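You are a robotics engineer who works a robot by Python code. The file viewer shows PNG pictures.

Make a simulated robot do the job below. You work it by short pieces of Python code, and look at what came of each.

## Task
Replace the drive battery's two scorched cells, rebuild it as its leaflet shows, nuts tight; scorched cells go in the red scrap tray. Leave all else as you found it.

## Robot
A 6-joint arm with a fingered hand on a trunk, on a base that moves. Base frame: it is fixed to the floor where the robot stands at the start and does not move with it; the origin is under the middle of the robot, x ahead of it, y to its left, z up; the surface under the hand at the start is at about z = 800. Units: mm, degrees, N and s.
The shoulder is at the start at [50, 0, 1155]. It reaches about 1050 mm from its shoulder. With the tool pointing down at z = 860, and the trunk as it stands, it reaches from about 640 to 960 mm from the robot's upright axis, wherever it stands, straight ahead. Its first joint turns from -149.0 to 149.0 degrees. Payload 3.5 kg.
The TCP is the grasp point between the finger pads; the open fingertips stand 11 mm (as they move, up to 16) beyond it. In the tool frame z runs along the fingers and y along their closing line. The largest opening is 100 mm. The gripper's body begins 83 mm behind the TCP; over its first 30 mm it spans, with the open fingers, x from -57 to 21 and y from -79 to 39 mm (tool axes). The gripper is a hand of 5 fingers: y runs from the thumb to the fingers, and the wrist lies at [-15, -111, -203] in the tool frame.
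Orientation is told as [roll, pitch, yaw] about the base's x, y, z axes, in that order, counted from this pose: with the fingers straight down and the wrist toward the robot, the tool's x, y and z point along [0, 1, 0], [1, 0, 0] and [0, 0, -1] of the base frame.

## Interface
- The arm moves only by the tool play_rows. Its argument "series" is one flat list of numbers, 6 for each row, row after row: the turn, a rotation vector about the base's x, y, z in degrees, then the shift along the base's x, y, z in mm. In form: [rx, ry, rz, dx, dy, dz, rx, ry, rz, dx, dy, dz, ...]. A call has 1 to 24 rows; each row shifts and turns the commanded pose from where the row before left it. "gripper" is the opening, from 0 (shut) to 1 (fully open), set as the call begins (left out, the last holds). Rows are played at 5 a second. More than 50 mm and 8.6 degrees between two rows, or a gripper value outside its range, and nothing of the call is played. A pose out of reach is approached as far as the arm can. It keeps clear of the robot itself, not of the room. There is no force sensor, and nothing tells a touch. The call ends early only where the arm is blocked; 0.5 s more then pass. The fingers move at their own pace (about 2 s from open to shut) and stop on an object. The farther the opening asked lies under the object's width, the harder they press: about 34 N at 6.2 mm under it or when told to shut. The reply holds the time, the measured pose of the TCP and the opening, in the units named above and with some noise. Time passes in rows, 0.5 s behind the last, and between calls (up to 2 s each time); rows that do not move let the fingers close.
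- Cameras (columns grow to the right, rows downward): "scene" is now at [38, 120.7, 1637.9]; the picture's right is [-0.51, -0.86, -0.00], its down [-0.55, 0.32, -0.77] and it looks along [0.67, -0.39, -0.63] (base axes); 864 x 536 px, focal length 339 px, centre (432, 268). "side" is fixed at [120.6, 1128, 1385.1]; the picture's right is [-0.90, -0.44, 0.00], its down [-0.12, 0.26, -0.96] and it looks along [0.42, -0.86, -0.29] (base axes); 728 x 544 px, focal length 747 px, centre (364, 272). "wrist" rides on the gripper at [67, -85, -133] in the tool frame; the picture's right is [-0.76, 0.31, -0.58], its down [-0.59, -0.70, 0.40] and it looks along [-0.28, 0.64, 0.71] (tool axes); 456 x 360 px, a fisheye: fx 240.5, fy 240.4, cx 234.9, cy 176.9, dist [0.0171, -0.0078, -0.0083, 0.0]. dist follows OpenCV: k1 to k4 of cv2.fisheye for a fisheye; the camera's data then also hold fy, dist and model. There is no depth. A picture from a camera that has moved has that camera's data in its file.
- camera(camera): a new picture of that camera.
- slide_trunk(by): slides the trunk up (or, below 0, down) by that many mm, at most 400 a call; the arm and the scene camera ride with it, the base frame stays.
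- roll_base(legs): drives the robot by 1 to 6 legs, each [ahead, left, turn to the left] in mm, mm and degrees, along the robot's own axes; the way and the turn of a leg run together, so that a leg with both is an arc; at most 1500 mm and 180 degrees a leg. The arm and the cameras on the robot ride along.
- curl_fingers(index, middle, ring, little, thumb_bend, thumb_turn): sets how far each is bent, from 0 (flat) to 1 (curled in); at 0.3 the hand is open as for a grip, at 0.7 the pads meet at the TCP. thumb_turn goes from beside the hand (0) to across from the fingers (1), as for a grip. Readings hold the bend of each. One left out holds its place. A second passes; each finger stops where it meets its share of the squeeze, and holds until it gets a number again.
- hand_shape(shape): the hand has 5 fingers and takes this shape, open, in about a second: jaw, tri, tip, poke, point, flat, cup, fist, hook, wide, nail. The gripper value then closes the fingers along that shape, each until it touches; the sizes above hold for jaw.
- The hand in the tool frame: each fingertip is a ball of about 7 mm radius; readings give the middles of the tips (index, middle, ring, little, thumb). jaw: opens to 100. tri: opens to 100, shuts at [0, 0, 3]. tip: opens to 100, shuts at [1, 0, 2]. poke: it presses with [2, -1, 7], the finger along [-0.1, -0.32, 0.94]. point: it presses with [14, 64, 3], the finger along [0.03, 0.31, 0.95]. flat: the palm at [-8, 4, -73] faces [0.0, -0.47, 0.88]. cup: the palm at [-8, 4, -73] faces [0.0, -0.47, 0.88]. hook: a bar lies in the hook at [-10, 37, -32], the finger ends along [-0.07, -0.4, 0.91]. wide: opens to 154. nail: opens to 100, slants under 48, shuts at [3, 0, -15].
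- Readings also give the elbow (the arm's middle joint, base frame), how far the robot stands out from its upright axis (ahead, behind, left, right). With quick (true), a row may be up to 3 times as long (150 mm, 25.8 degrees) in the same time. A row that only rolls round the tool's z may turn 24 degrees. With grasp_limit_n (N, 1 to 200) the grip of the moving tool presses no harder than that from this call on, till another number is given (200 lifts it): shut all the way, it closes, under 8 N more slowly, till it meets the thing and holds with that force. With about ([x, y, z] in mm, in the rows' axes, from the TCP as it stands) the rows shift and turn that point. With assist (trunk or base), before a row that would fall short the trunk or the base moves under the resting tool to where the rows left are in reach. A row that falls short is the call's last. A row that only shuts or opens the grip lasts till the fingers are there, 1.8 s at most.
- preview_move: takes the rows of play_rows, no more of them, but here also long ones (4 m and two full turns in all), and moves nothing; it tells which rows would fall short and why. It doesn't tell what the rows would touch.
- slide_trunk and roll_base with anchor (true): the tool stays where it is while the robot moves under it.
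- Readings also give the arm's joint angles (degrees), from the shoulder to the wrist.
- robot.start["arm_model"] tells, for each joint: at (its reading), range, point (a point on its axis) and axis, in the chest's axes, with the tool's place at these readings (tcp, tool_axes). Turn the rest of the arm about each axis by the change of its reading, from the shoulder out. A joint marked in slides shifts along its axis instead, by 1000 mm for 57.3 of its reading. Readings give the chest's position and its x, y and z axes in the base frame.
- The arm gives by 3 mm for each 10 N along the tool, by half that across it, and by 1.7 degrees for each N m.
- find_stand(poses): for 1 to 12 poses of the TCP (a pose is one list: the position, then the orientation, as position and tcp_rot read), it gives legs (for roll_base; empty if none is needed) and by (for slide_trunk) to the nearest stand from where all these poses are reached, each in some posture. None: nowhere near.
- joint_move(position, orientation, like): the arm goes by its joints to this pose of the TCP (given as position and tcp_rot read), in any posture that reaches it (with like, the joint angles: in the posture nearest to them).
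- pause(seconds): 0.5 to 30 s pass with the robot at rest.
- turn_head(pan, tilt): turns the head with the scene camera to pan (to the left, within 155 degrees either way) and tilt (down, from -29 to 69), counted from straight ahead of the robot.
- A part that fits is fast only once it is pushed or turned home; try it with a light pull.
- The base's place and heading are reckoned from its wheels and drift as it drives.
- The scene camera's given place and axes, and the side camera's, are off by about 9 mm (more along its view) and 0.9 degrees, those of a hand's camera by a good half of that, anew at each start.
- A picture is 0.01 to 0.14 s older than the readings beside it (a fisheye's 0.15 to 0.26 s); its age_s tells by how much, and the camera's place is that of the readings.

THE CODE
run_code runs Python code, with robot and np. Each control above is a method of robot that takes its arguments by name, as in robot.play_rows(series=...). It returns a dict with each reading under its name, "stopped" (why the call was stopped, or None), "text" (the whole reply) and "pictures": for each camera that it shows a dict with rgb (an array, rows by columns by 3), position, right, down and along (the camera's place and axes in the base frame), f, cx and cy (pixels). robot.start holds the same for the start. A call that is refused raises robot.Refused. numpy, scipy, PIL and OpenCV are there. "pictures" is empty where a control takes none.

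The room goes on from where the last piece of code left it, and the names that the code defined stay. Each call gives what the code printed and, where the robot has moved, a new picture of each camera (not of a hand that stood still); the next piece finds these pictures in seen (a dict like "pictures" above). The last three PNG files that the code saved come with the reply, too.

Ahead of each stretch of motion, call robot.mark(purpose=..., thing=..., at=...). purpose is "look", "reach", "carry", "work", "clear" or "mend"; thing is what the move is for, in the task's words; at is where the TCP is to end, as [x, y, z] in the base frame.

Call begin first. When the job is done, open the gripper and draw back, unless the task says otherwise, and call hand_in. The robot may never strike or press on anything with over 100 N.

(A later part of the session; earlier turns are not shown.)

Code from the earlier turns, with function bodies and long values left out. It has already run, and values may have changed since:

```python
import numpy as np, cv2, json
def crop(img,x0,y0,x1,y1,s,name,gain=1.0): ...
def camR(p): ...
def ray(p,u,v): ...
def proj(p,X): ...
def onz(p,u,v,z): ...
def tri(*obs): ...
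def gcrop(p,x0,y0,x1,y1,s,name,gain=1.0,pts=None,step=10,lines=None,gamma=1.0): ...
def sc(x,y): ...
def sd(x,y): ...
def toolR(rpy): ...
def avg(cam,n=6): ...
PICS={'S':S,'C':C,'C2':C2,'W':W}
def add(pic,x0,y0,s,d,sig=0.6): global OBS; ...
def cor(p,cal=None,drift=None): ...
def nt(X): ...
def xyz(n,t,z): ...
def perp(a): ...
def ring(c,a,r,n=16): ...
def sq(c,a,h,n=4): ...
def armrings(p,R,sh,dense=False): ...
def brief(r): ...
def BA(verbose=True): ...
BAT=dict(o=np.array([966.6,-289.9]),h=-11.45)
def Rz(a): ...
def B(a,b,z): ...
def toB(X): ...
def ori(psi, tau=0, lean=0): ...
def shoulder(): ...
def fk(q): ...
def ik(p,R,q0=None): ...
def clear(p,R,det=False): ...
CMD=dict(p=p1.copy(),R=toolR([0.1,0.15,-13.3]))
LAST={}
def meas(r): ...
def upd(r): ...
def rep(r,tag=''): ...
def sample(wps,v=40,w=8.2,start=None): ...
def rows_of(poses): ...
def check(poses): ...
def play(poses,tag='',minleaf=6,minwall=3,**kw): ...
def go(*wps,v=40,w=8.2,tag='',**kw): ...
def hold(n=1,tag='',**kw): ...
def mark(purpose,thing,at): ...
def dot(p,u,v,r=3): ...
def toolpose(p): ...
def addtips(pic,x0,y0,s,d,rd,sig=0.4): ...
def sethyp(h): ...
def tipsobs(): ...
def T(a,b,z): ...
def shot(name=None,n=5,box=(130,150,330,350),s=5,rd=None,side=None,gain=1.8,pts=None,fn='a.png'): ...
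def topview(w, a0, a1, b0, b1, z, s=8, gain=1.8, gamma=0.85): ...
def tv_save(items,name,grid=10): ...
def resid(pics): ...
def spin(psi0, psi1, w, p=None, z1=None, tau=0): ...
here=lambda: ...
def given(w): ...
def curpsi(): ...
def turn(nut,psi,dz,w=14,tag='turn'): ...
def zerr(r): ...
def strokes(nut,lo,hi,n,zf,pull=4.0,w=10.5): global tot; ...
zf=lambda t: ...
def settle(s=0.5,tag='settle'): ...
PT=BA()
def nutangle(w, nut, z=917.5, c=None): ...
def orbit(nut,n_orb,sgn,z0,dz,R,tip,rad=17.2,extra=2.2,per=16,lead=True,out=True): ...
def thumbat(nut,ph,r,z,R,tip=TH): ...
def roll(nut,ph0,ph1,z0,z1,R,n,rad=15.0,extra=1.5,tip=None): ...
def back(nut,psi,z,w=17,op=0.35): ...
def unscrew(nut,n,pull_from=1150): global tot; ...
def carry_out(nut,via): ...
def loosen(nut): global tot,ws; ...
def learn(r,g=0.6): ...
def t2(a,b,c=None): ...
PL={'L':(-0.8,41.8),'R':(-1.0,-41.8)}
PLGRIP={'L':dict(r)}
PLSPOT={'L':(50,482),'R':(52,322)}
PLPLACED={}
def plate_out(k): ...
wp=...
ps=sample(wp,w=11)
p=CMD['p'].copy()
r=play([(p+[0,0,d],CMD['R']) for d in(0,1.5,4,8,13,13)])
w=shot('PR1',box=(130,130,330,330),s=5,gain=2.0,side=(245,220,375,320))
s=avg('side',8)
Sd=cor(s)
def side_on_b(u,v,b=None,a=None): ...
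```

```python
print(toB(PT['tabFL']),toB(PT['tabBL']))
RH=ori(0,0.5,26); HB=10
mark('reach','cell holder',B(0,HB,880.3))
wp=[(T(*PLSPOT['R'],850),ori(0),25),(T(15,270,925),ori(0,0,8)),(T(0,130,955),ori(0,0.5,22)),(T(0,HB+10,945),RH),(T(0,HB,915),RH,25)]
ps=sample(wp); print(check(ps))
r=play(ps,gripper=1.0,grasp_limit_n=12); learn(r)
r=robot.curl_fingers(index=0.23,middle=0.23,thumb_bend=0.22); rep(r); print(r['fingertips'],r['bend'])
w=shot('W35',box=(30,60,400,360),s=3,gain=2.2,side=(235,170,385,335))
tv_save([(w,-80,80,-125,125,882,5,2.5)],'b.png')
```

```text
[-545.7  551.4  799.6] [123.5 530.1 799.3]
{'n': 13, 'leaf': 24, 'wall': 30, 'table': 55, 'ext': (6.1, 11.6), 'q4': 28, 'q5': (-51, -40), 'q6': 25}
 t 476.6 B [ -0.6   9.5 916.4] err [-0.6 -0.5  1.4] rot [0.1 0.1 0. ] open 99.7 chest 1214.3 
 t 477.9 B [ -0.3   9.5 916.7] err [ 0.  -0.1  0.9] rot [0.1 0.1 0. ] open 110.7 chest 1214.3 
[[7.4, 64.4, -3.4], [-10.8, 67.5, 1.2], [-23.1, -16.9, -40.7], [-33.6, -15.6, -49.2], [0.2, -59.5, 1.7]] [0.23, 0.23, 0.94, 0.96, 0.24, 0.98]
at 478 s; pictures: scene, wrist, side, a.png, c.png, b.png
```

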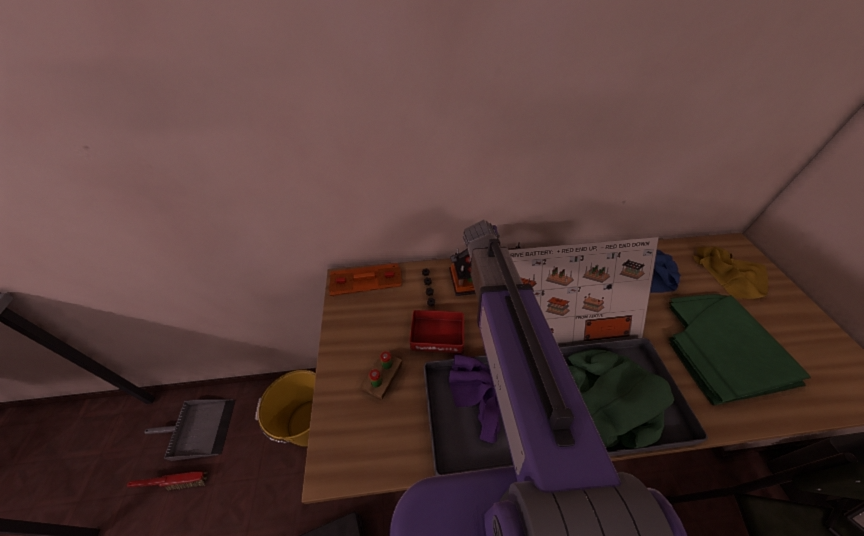

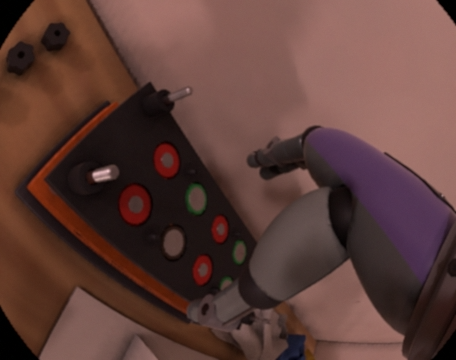

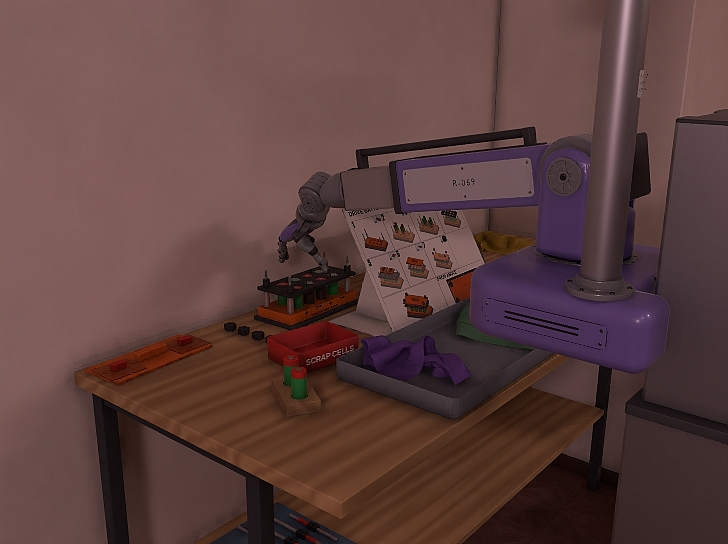

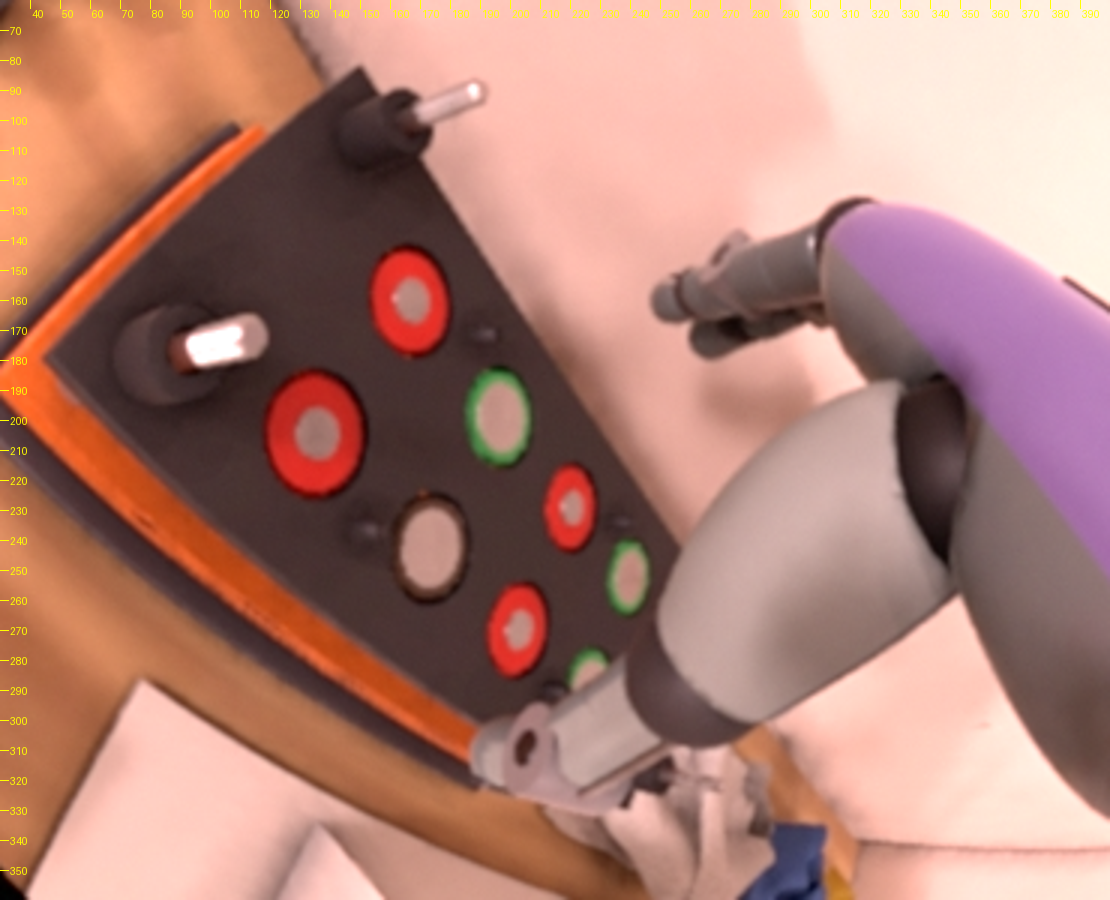

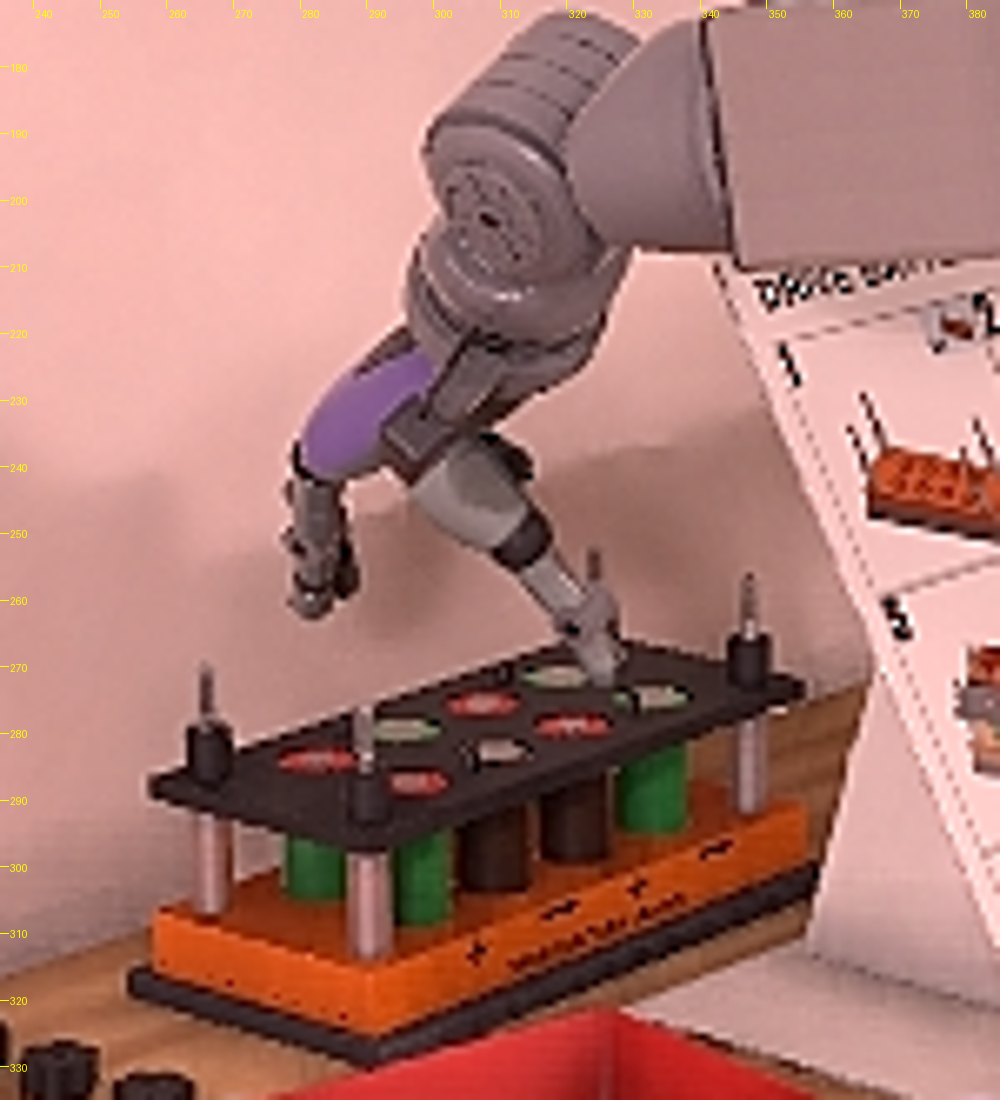

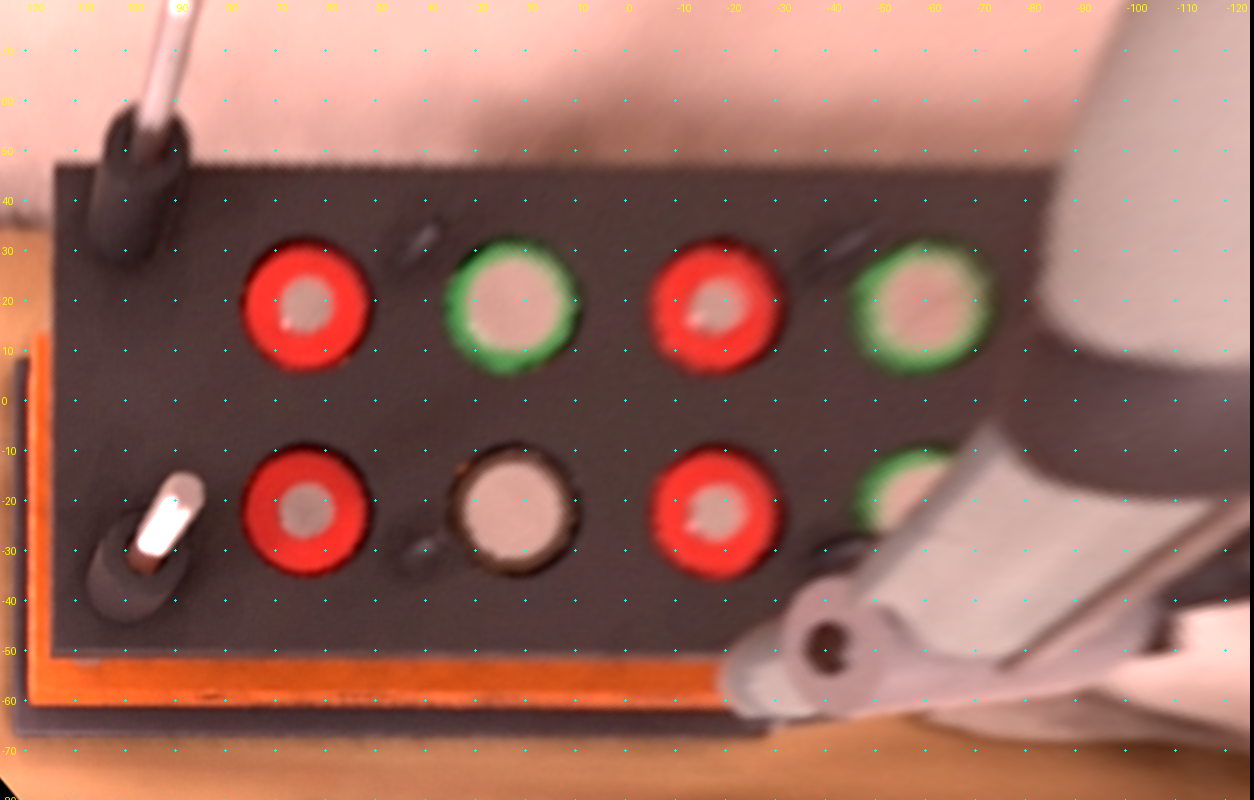

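```python
print(CMD)
print(list(PICS.keys()))
r=robot.camera(camera='scene')
print(r['text'])
```

```text
{'p': array([ 967.4, -280.1,  915.8]), 'R': array([[ 0.2,  1. , -0.1],
       [ 0.9, -0.2, -0.4],
       [-0.4, -0. , -0.9]])}
['S', 'C', 'C2', 'W', 'W1', 'C3', 'S1', 'W2', 'W3', 'S3', 'W4', 'W5', 'W6', 'W7', 'W8', 'W9', 'W10', 'W11', 'W12', 'W13', 'W14', 'W15', 'W16', 'W17', 'W18', 'W19', 'W20', 'W21', 'W22', 'W23', 'W24', 'PFL', 'W25', 'W26', 'W27', 'PBR', 'W28', 'W29', 'W30', 'PFR', 'W31', 'LID0', 'LID1', 'LID2', 'LID3', 'LID4', 'W32', 'W33', 'PL0', 'PL1', 'PLpL', 'W34', 'PR0', 'PR1', 'PLpR', 'W35']
taken
at 478 s; pictures: none, as the robot has not moved
```

```python
print({k:v for k,v in LAST.items() if k not in('pictures','text')})
w=shot('W36',box=(0,0,456,360),s=2.4)
sc=avg('scene',6); PICS['SC36']=sc; gcrop(sc,200,100,700,480,2.2,'b.png',1.3,step=50)
sd=avg('side',6); PICS['SD36']=sd; gcrop(sd,0,0,728,544,1.5,'c.png',1.6,step=50)
```

```text
{'stopped': None, 'time_s': 477.9, 'position': [967.4, -280.3, 916.7], 'tcp_rot': [-25.9, 0.5, -11.3], 'opening': 110.7, 'shape': 'fingers', 'bend': [0.23, 0.23, 0.94, 0.96, 0.24, 0.98], 'fingertips': [[7.4, 64.4, -3.4], [-10.8, 67.5, 1.2], [-23.1, -16.9, -40.7], [-33.6, -15.6, -49.2], [0.2, -59.5, 1.7]], 'joint angles': [1.8, 79.6, 0.0, 6.5, -27.2, -42.3, 1.4], 'elbow': [779.0, -158.4, 1122.7], 'trunk travel left (down, up)': [-710.0, 0.0], 'robot x, y, heading': [261.8, -21.0, -12.7], 'stands out': [823.0, 339.0, 310.0, 310.0], 'chest position': [263.3, -21.5, 1214.3], 'chest axes': [[0.9732, -0.2301, -0.0008], [0.2301, 0.9732, -0.0006], [0.001, 0.0004, 1.0]], 'head pan, tilt': [-6.0, 48.0]}
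at 478 s; pictures: a.png, b.png, c.png
```

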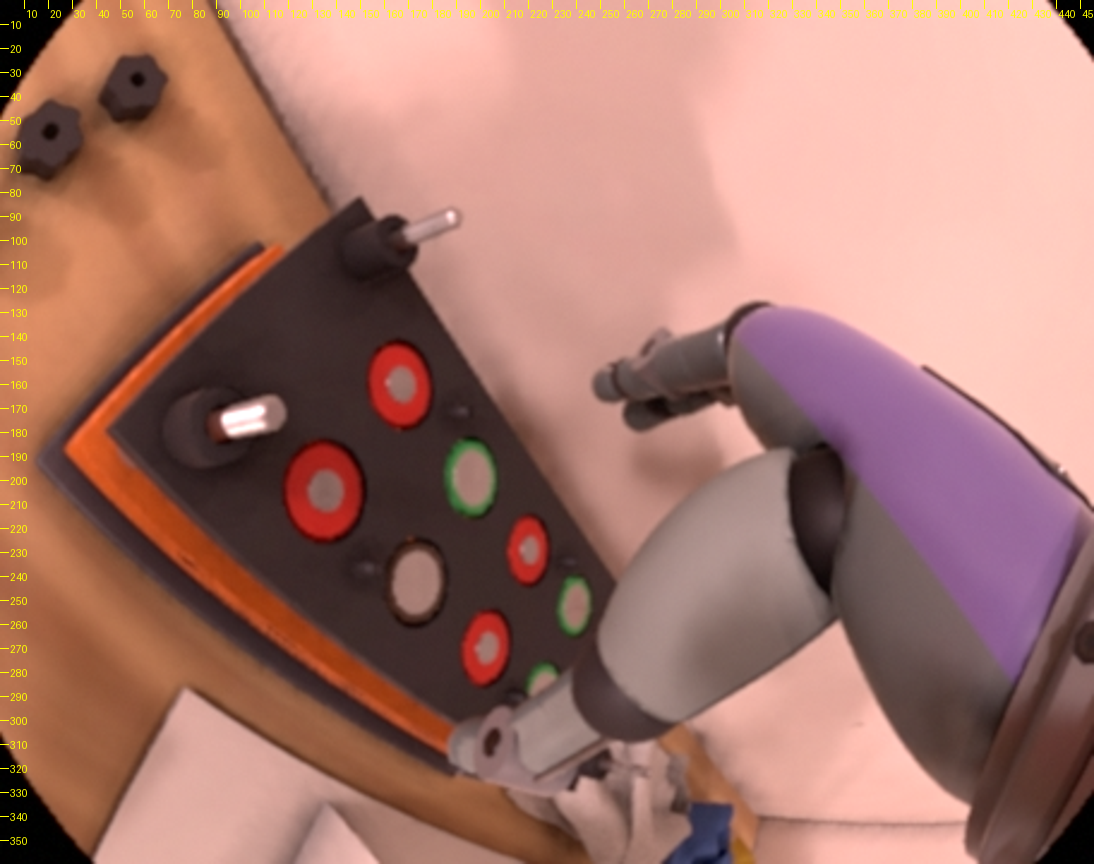

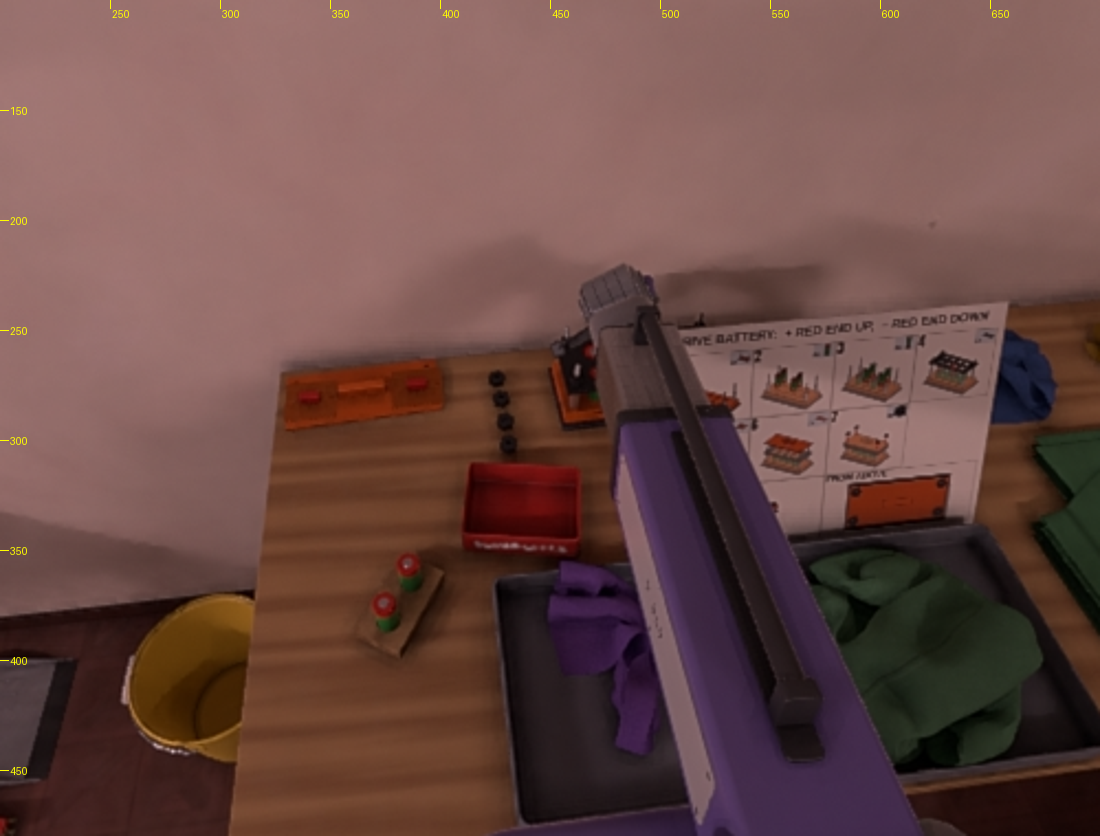

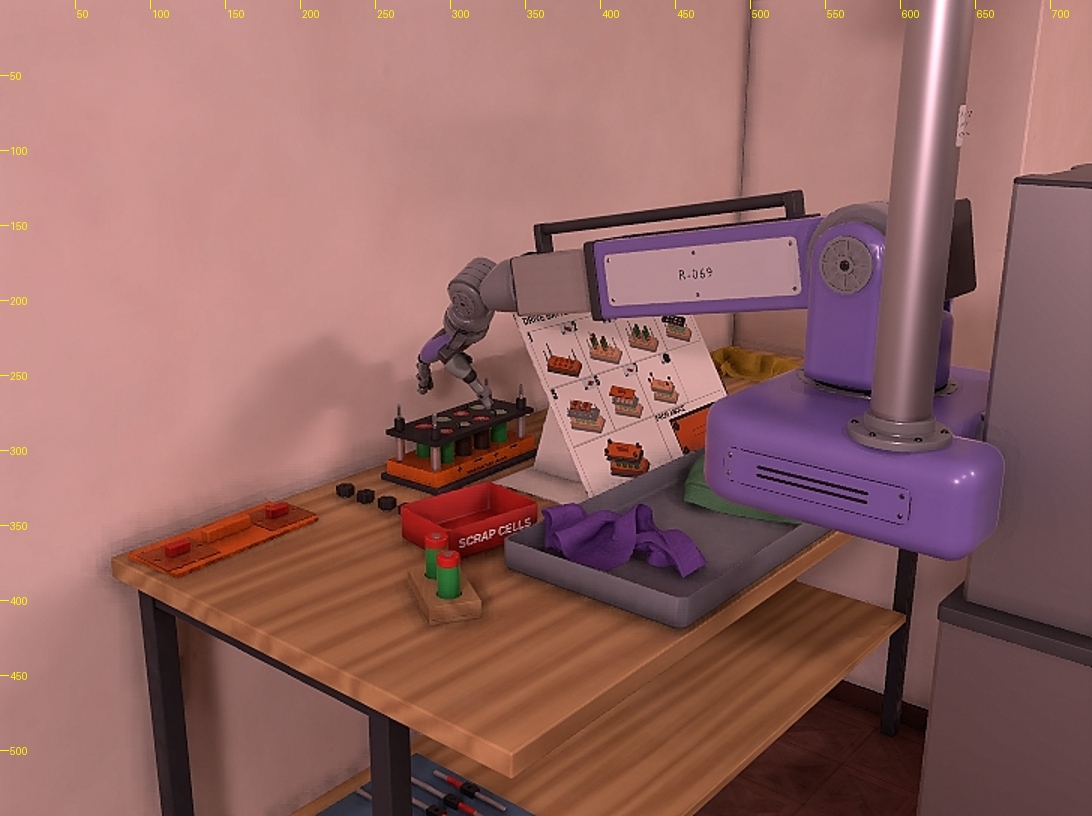

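```python
sd=avg('side',12); PICS['SD36']=sd
R=toolR(LAST['tcp_rot']); p=np.array(LAST['position']); tips=p+np.array(LAST['fingertips'])@R.T
print([toB(t).round(1) for t in tips])
gcrop(sd,255,195,365,305,10,'c.png',2.0,step=10,pts=proj(cor(sd),tips))
tv_save([(PICS['W36'],-80,80,-130,130,882,4)],'b.png')
```

```text
[array([ 64.1,  17.5, 916. ]), array([ 67.2,  -0.9, 919.7]), array([-16.8,   6.6, 963.5]), array([-15.4,   0.9, 975.8]), array([-59.8,   9.2, 915.6])]
at 478 s; pictures: c.png, b.png
```

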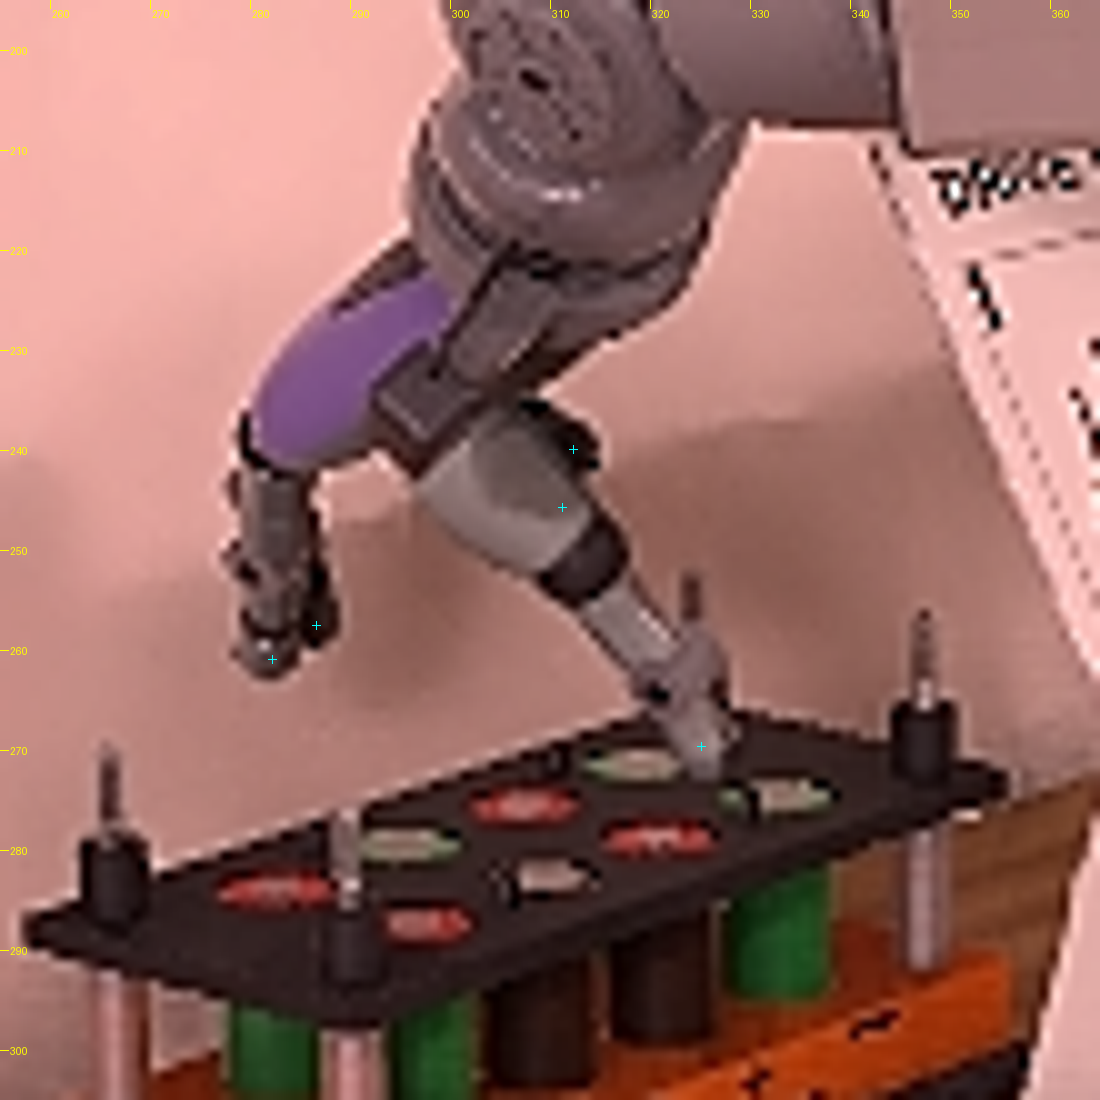

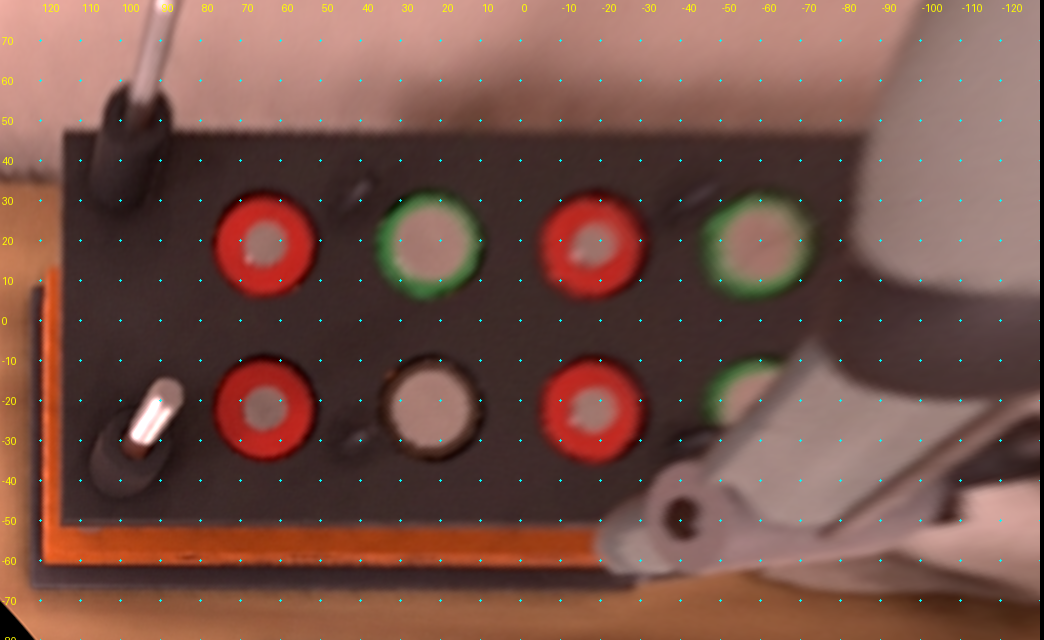

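```python
mark('reach','cell holder',B(-4,10,879.5))
print(check(sample([(B(-4,10,900),RH),(B(-4,10,879.5),RH)],v=12)))
r=go((B(-4,10,900),RH),(B(-4,10,879.5),RH),v=12,tag='down')
r=settle()
w=shot('W37',box=(0,60,330,360),s=3.3)
sd=avg('side',10); PICS['SD37']=sd
R=toolR(LAST['tcp_rot']); p=np.array(LAST['position']); tips=p+np.array(LAST['fingertips'])@R.T
print([toB(t).round(1) for t in tips])
gcrop(sd,255,225,365,315,10,'c.png',2.4,step=10,pts=proj(cor(sd),np.vstack([tips[[0,1,4]],[B(-50,115,882),B(-50,115,874),B(50,115,882),B(-50,-115,882)]])),gamma=0.8)
tv_save([(PICS['W37'],-80,80,-130,130,882,4)],'b.png')
```

```text
{'n': 5, 'leaf': 13, 'wall': 74, 'table': 100, 'ext': (6.5, 6.7), 'q4': 30, 'q5': (-42, -39), 'q6': 4}
down t 479.9 B [ -4.3   9.8 879.1] err [-0.3 -0.2 -0.4] rot [0.1 0.1 0. ] open 110.8 chest 1214.3 
settle t 480.4 B [ -4.3   9.8 879.1] err [-0.3 -0.2 -0.4] rot [0.1 0.1 0. ] open 110.8 chest 1214.3 
[array([ 60.1,  17.7, 878.4]), array([ 63.1,  -0.7, 882.1]), array([-20.9,   6.8, 925.9]), array([-19.5,   1.1, 938.2]), array([-63.9,   9.4, 878. ])]
at 480 s; pictures: scene, wrist, side, a.png, c.png, b.png
```

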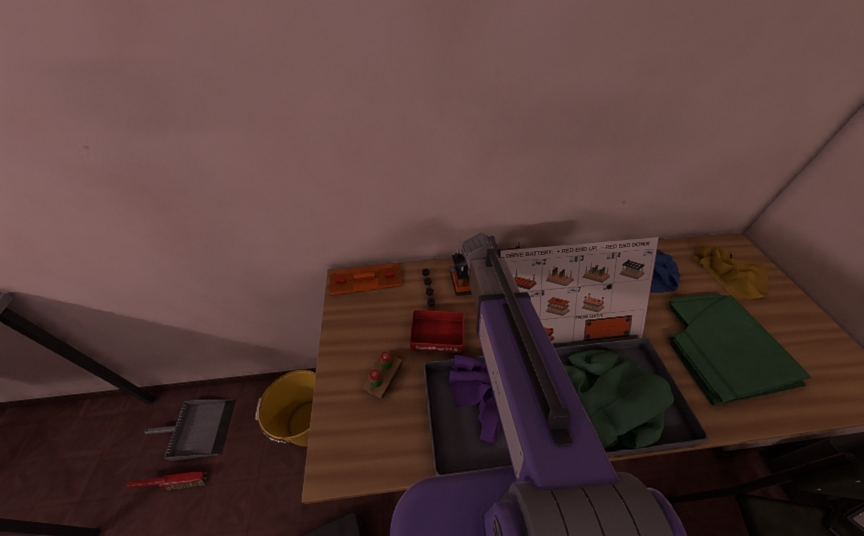

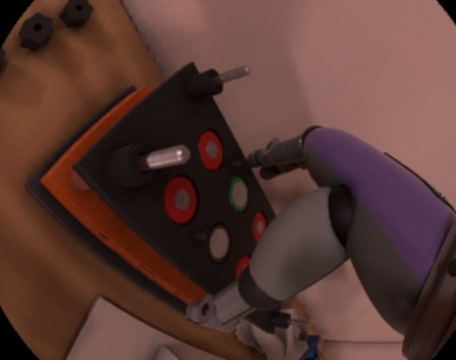

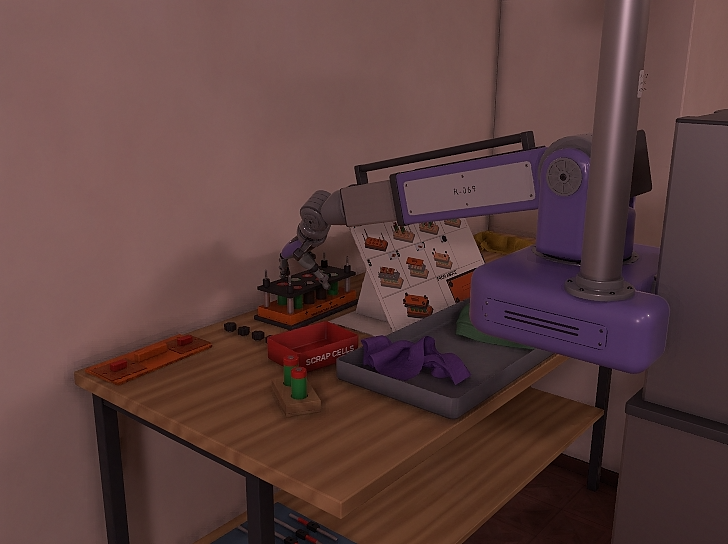

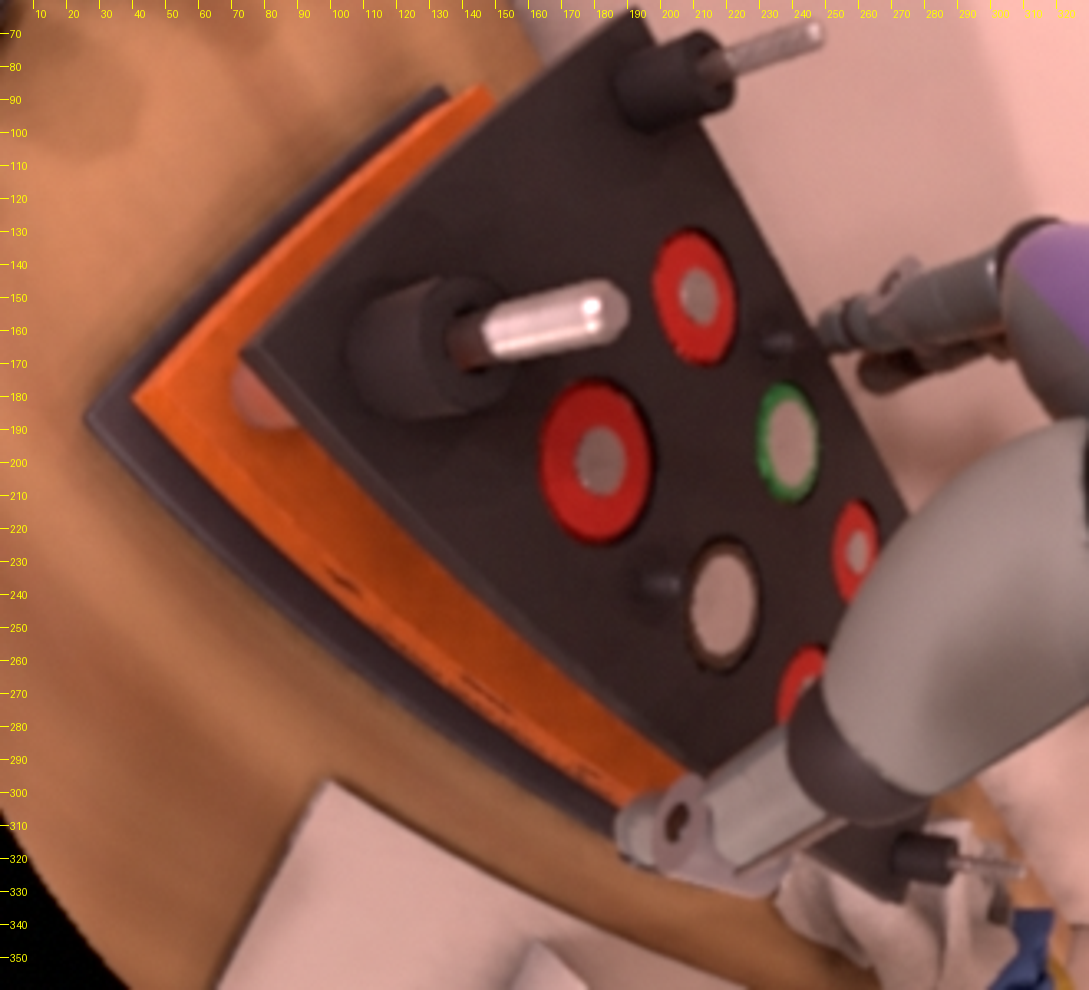

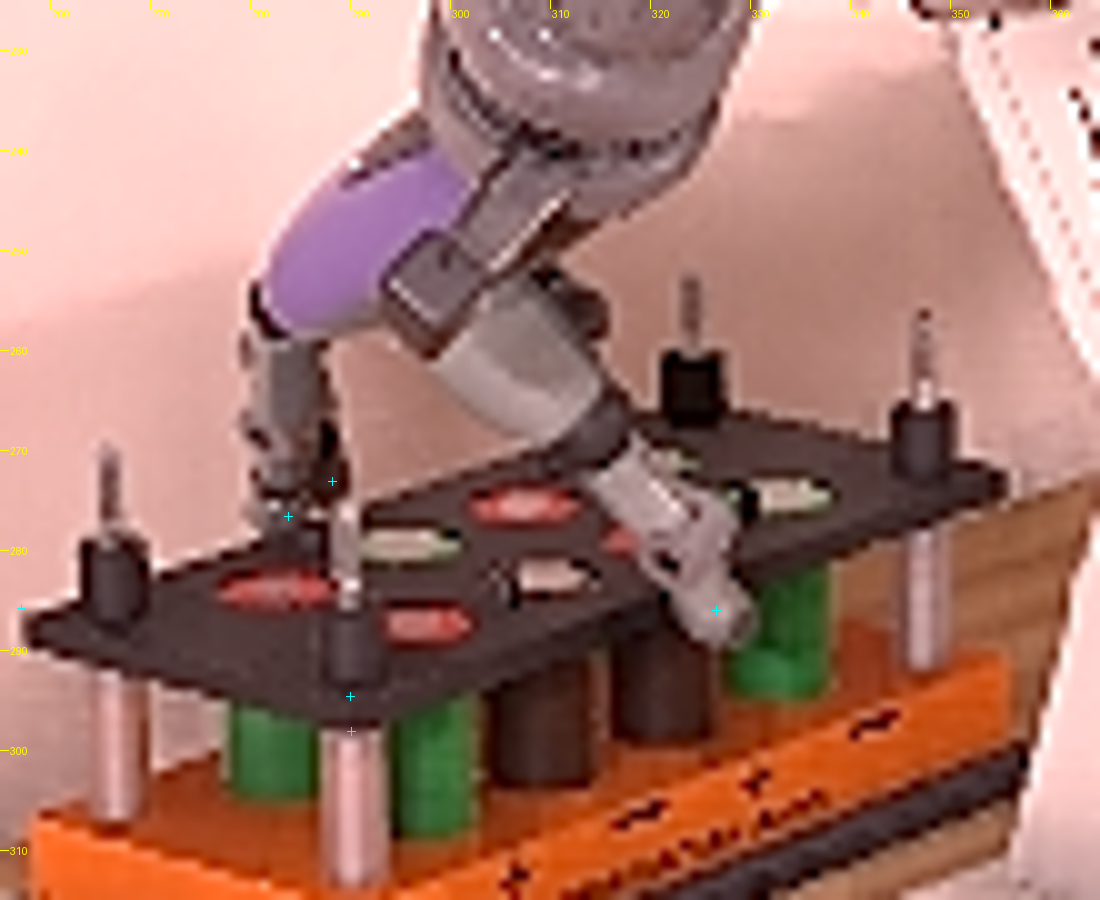

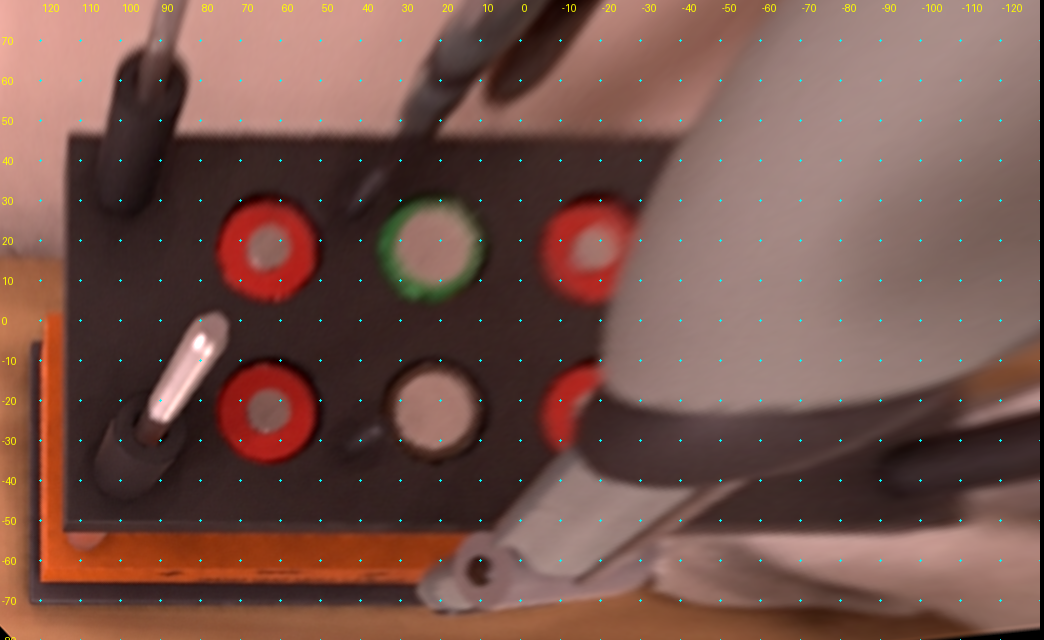

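```python
r=go((B(-2.8,10,877.8),RH),tag='lower',grasp_limit_n=14)
mark('reach','cell holder',B(-2.8,10,877.8))
r=robot.curl_fingers(index=.5,middle=.5,thumb_bend=.5); rep(r,'curl'); print(r['bend'],r['fingertips'])
r=settle(); print(r['bend'],r['fingertips'])
w=shot('H0',box=(0,60,330,360),s=3.3)
sd=avg('side',10); PICS['SDH0']=sd
R=toolR(LAST['tcp_rot']); p=np.array(LAST['position']); tips=p+np.array(LAST['fingertips'])@R.T
print([toB(t).round(1) for t in tips])
gcrop(sd,255,225,365,315,10,'c.png',2.4,step=10,pts=proj(cor(sd),np.vstack([tips[[0,1,4]],[B(-50,115,882),B(-50,115,874),B(50,115,882),B(-50,-115,882)]])),gamma=0.8)
tv_save([(PICS['H0'],-80,80,-130,130,881,4)],'b.png')
```

```text
lower t 481.1 B [ -1.5  10.9 877. ] err [ 1.3  0.9 -0.8] rot [0.1 0.1 0. ] open 110.8 chest 1214.3 
curl t 482.2 B [ -0.   11.7 878.3] err [2.8 1.7 0.5] rot [ 0.2 -0.3  0. ] open 98.1 chest 1214.3 
[0.3, 0.32, 0.94, 0.96, 0.29, 0.97] [[8.1, 56.2, 0.1], [-10.4, 55.4, 4.7], [-23.1, -16.9, -40.7], [-33.6, -15.6, -49.2], [1.1, -57.8, 2.7]]
settle t 482.7 B [ -0.1  11.7 878.3] err [2.7 1.7 0.5] rot [ 0.2 -0.1  0.1] open 98.0 chest 1214.3 
[0.3, 0.32, 0.94, 0.96, 0.28, 0.97] [[8.1, 56.2, 0.1], [-10.4, 55.4, 4.7], [-23.1, -16.9, -40.7], [-33.6, -15.6, -49.2], [0.5, -56.5, 2.5]]
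[array([ 56. ,  18.9, 874.4]), array([ 55.2,   0.2, 878.3]), array([-16.8,   8.7, 925.1]), array([-15.4,   2.9, 937.3]), array([-56.7,  11.2, 876.1])]
at 483 s; pictures: scene, wrist, side, a.png, c.png, b.png
```

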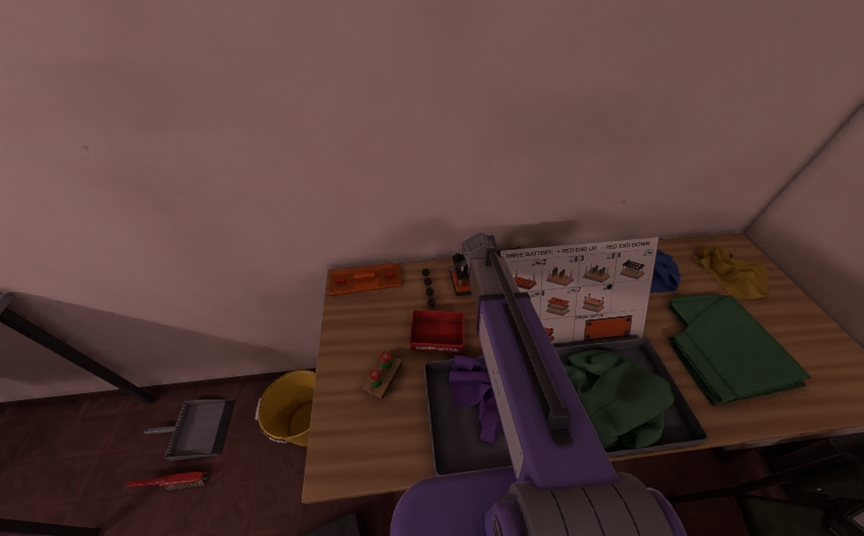

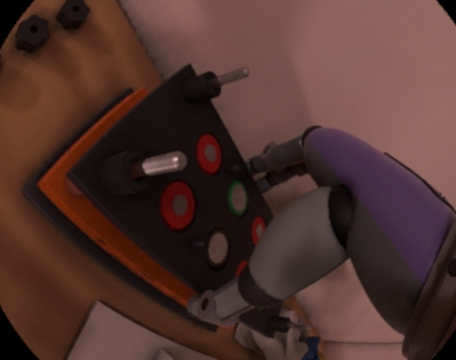

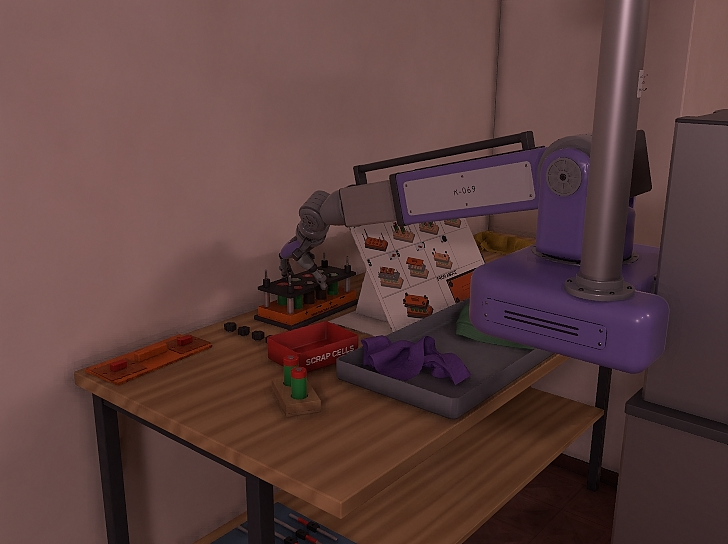

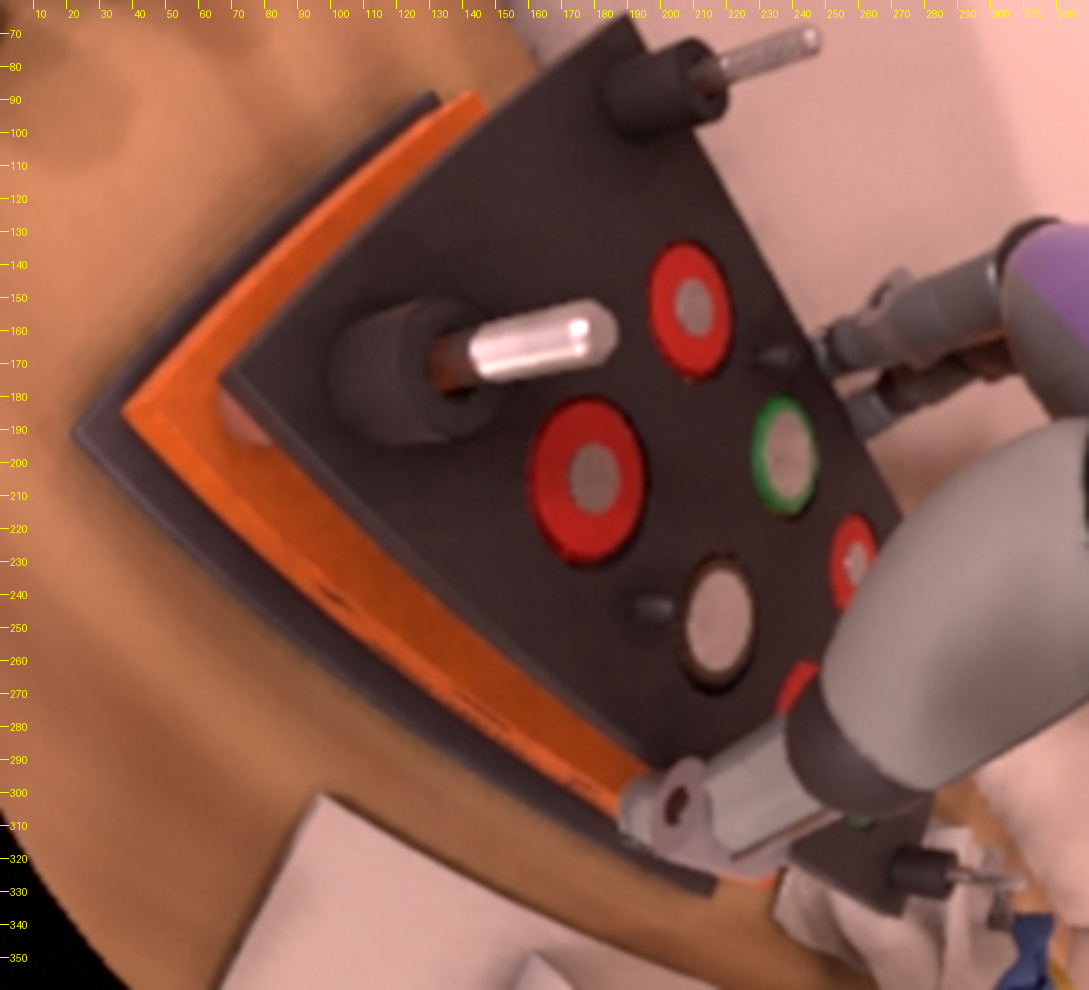

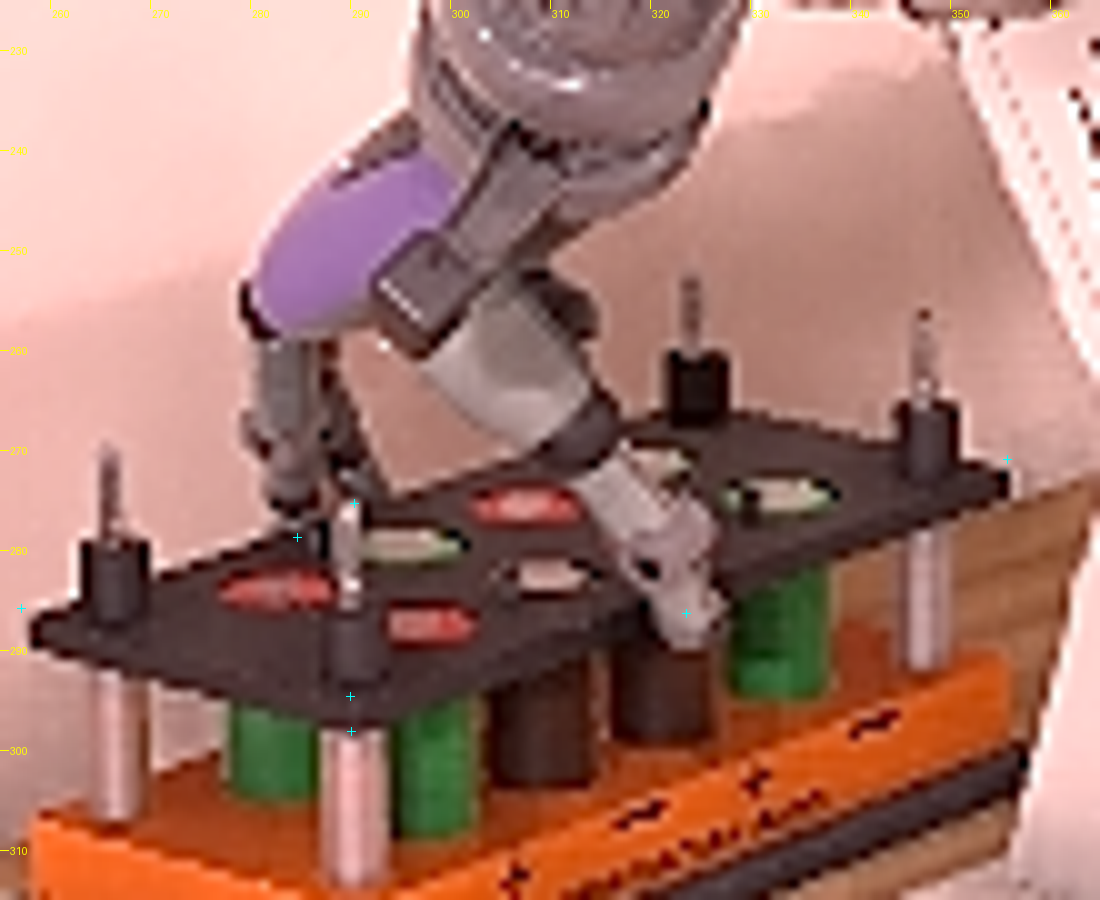

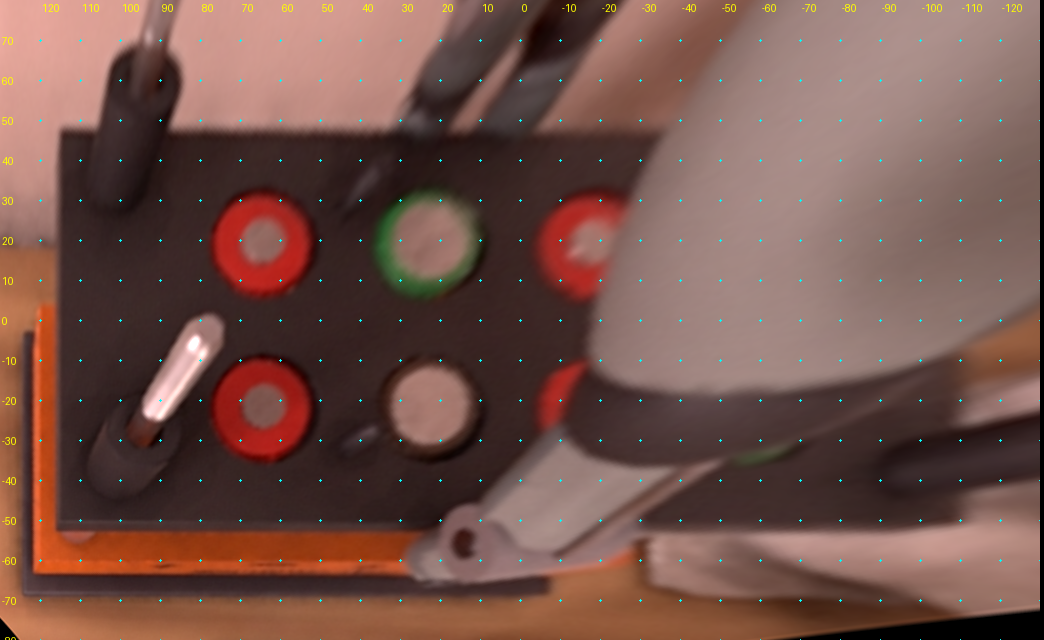

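```python
HREF=dict(LAST)
mark('carry','cell holder',B(-1,10.5,930))
r=go((B(-1.2,10.5,880),RH),(B(-1.2,10.5,890),RH),v=4,tag='lift')
r=settle(); print(r['bend'],r['fingertips'])
w=shot('H1',box=(0,60,330,360),s=3.3)
sd=avg('side',10); PICS['SDH1']=sd
gcrop(sd,255,225,365,315,10,'c.png',2.4,step=10,gamma=0.8)
tv_save([(PICS['H1'],-80,80,-130,130,881+toB(LAST['position'])[2]-878.3,4)],'b.png')
```

```text
lift t 484.1 B [ -0.1  11.  889.3] err [ 1.1  0.5 -0.7] rot [ 0.1 -0.   0.1] open 97.7 chest 1214.5 
settle t 484.6 B [ -0.1  11.  889.3] err [ 1.1  0.5 -0.7] rot [ 0.1 -0.   0.1] open 97.7 chest 1214.5 
[0.31, 0.32, 0.94, 0.96, 0.28, 0.97] [[8.1, 56.2, 0.1], [-10.9, 54.2, 5.8], [-23.1, -16.9, -40.7], [-33.6, -15.6, -49.2], [1.3, -57.4, 2.7]]
at 485 s; pictures: scene, wrist, side, a.png, c.png, b.png
```

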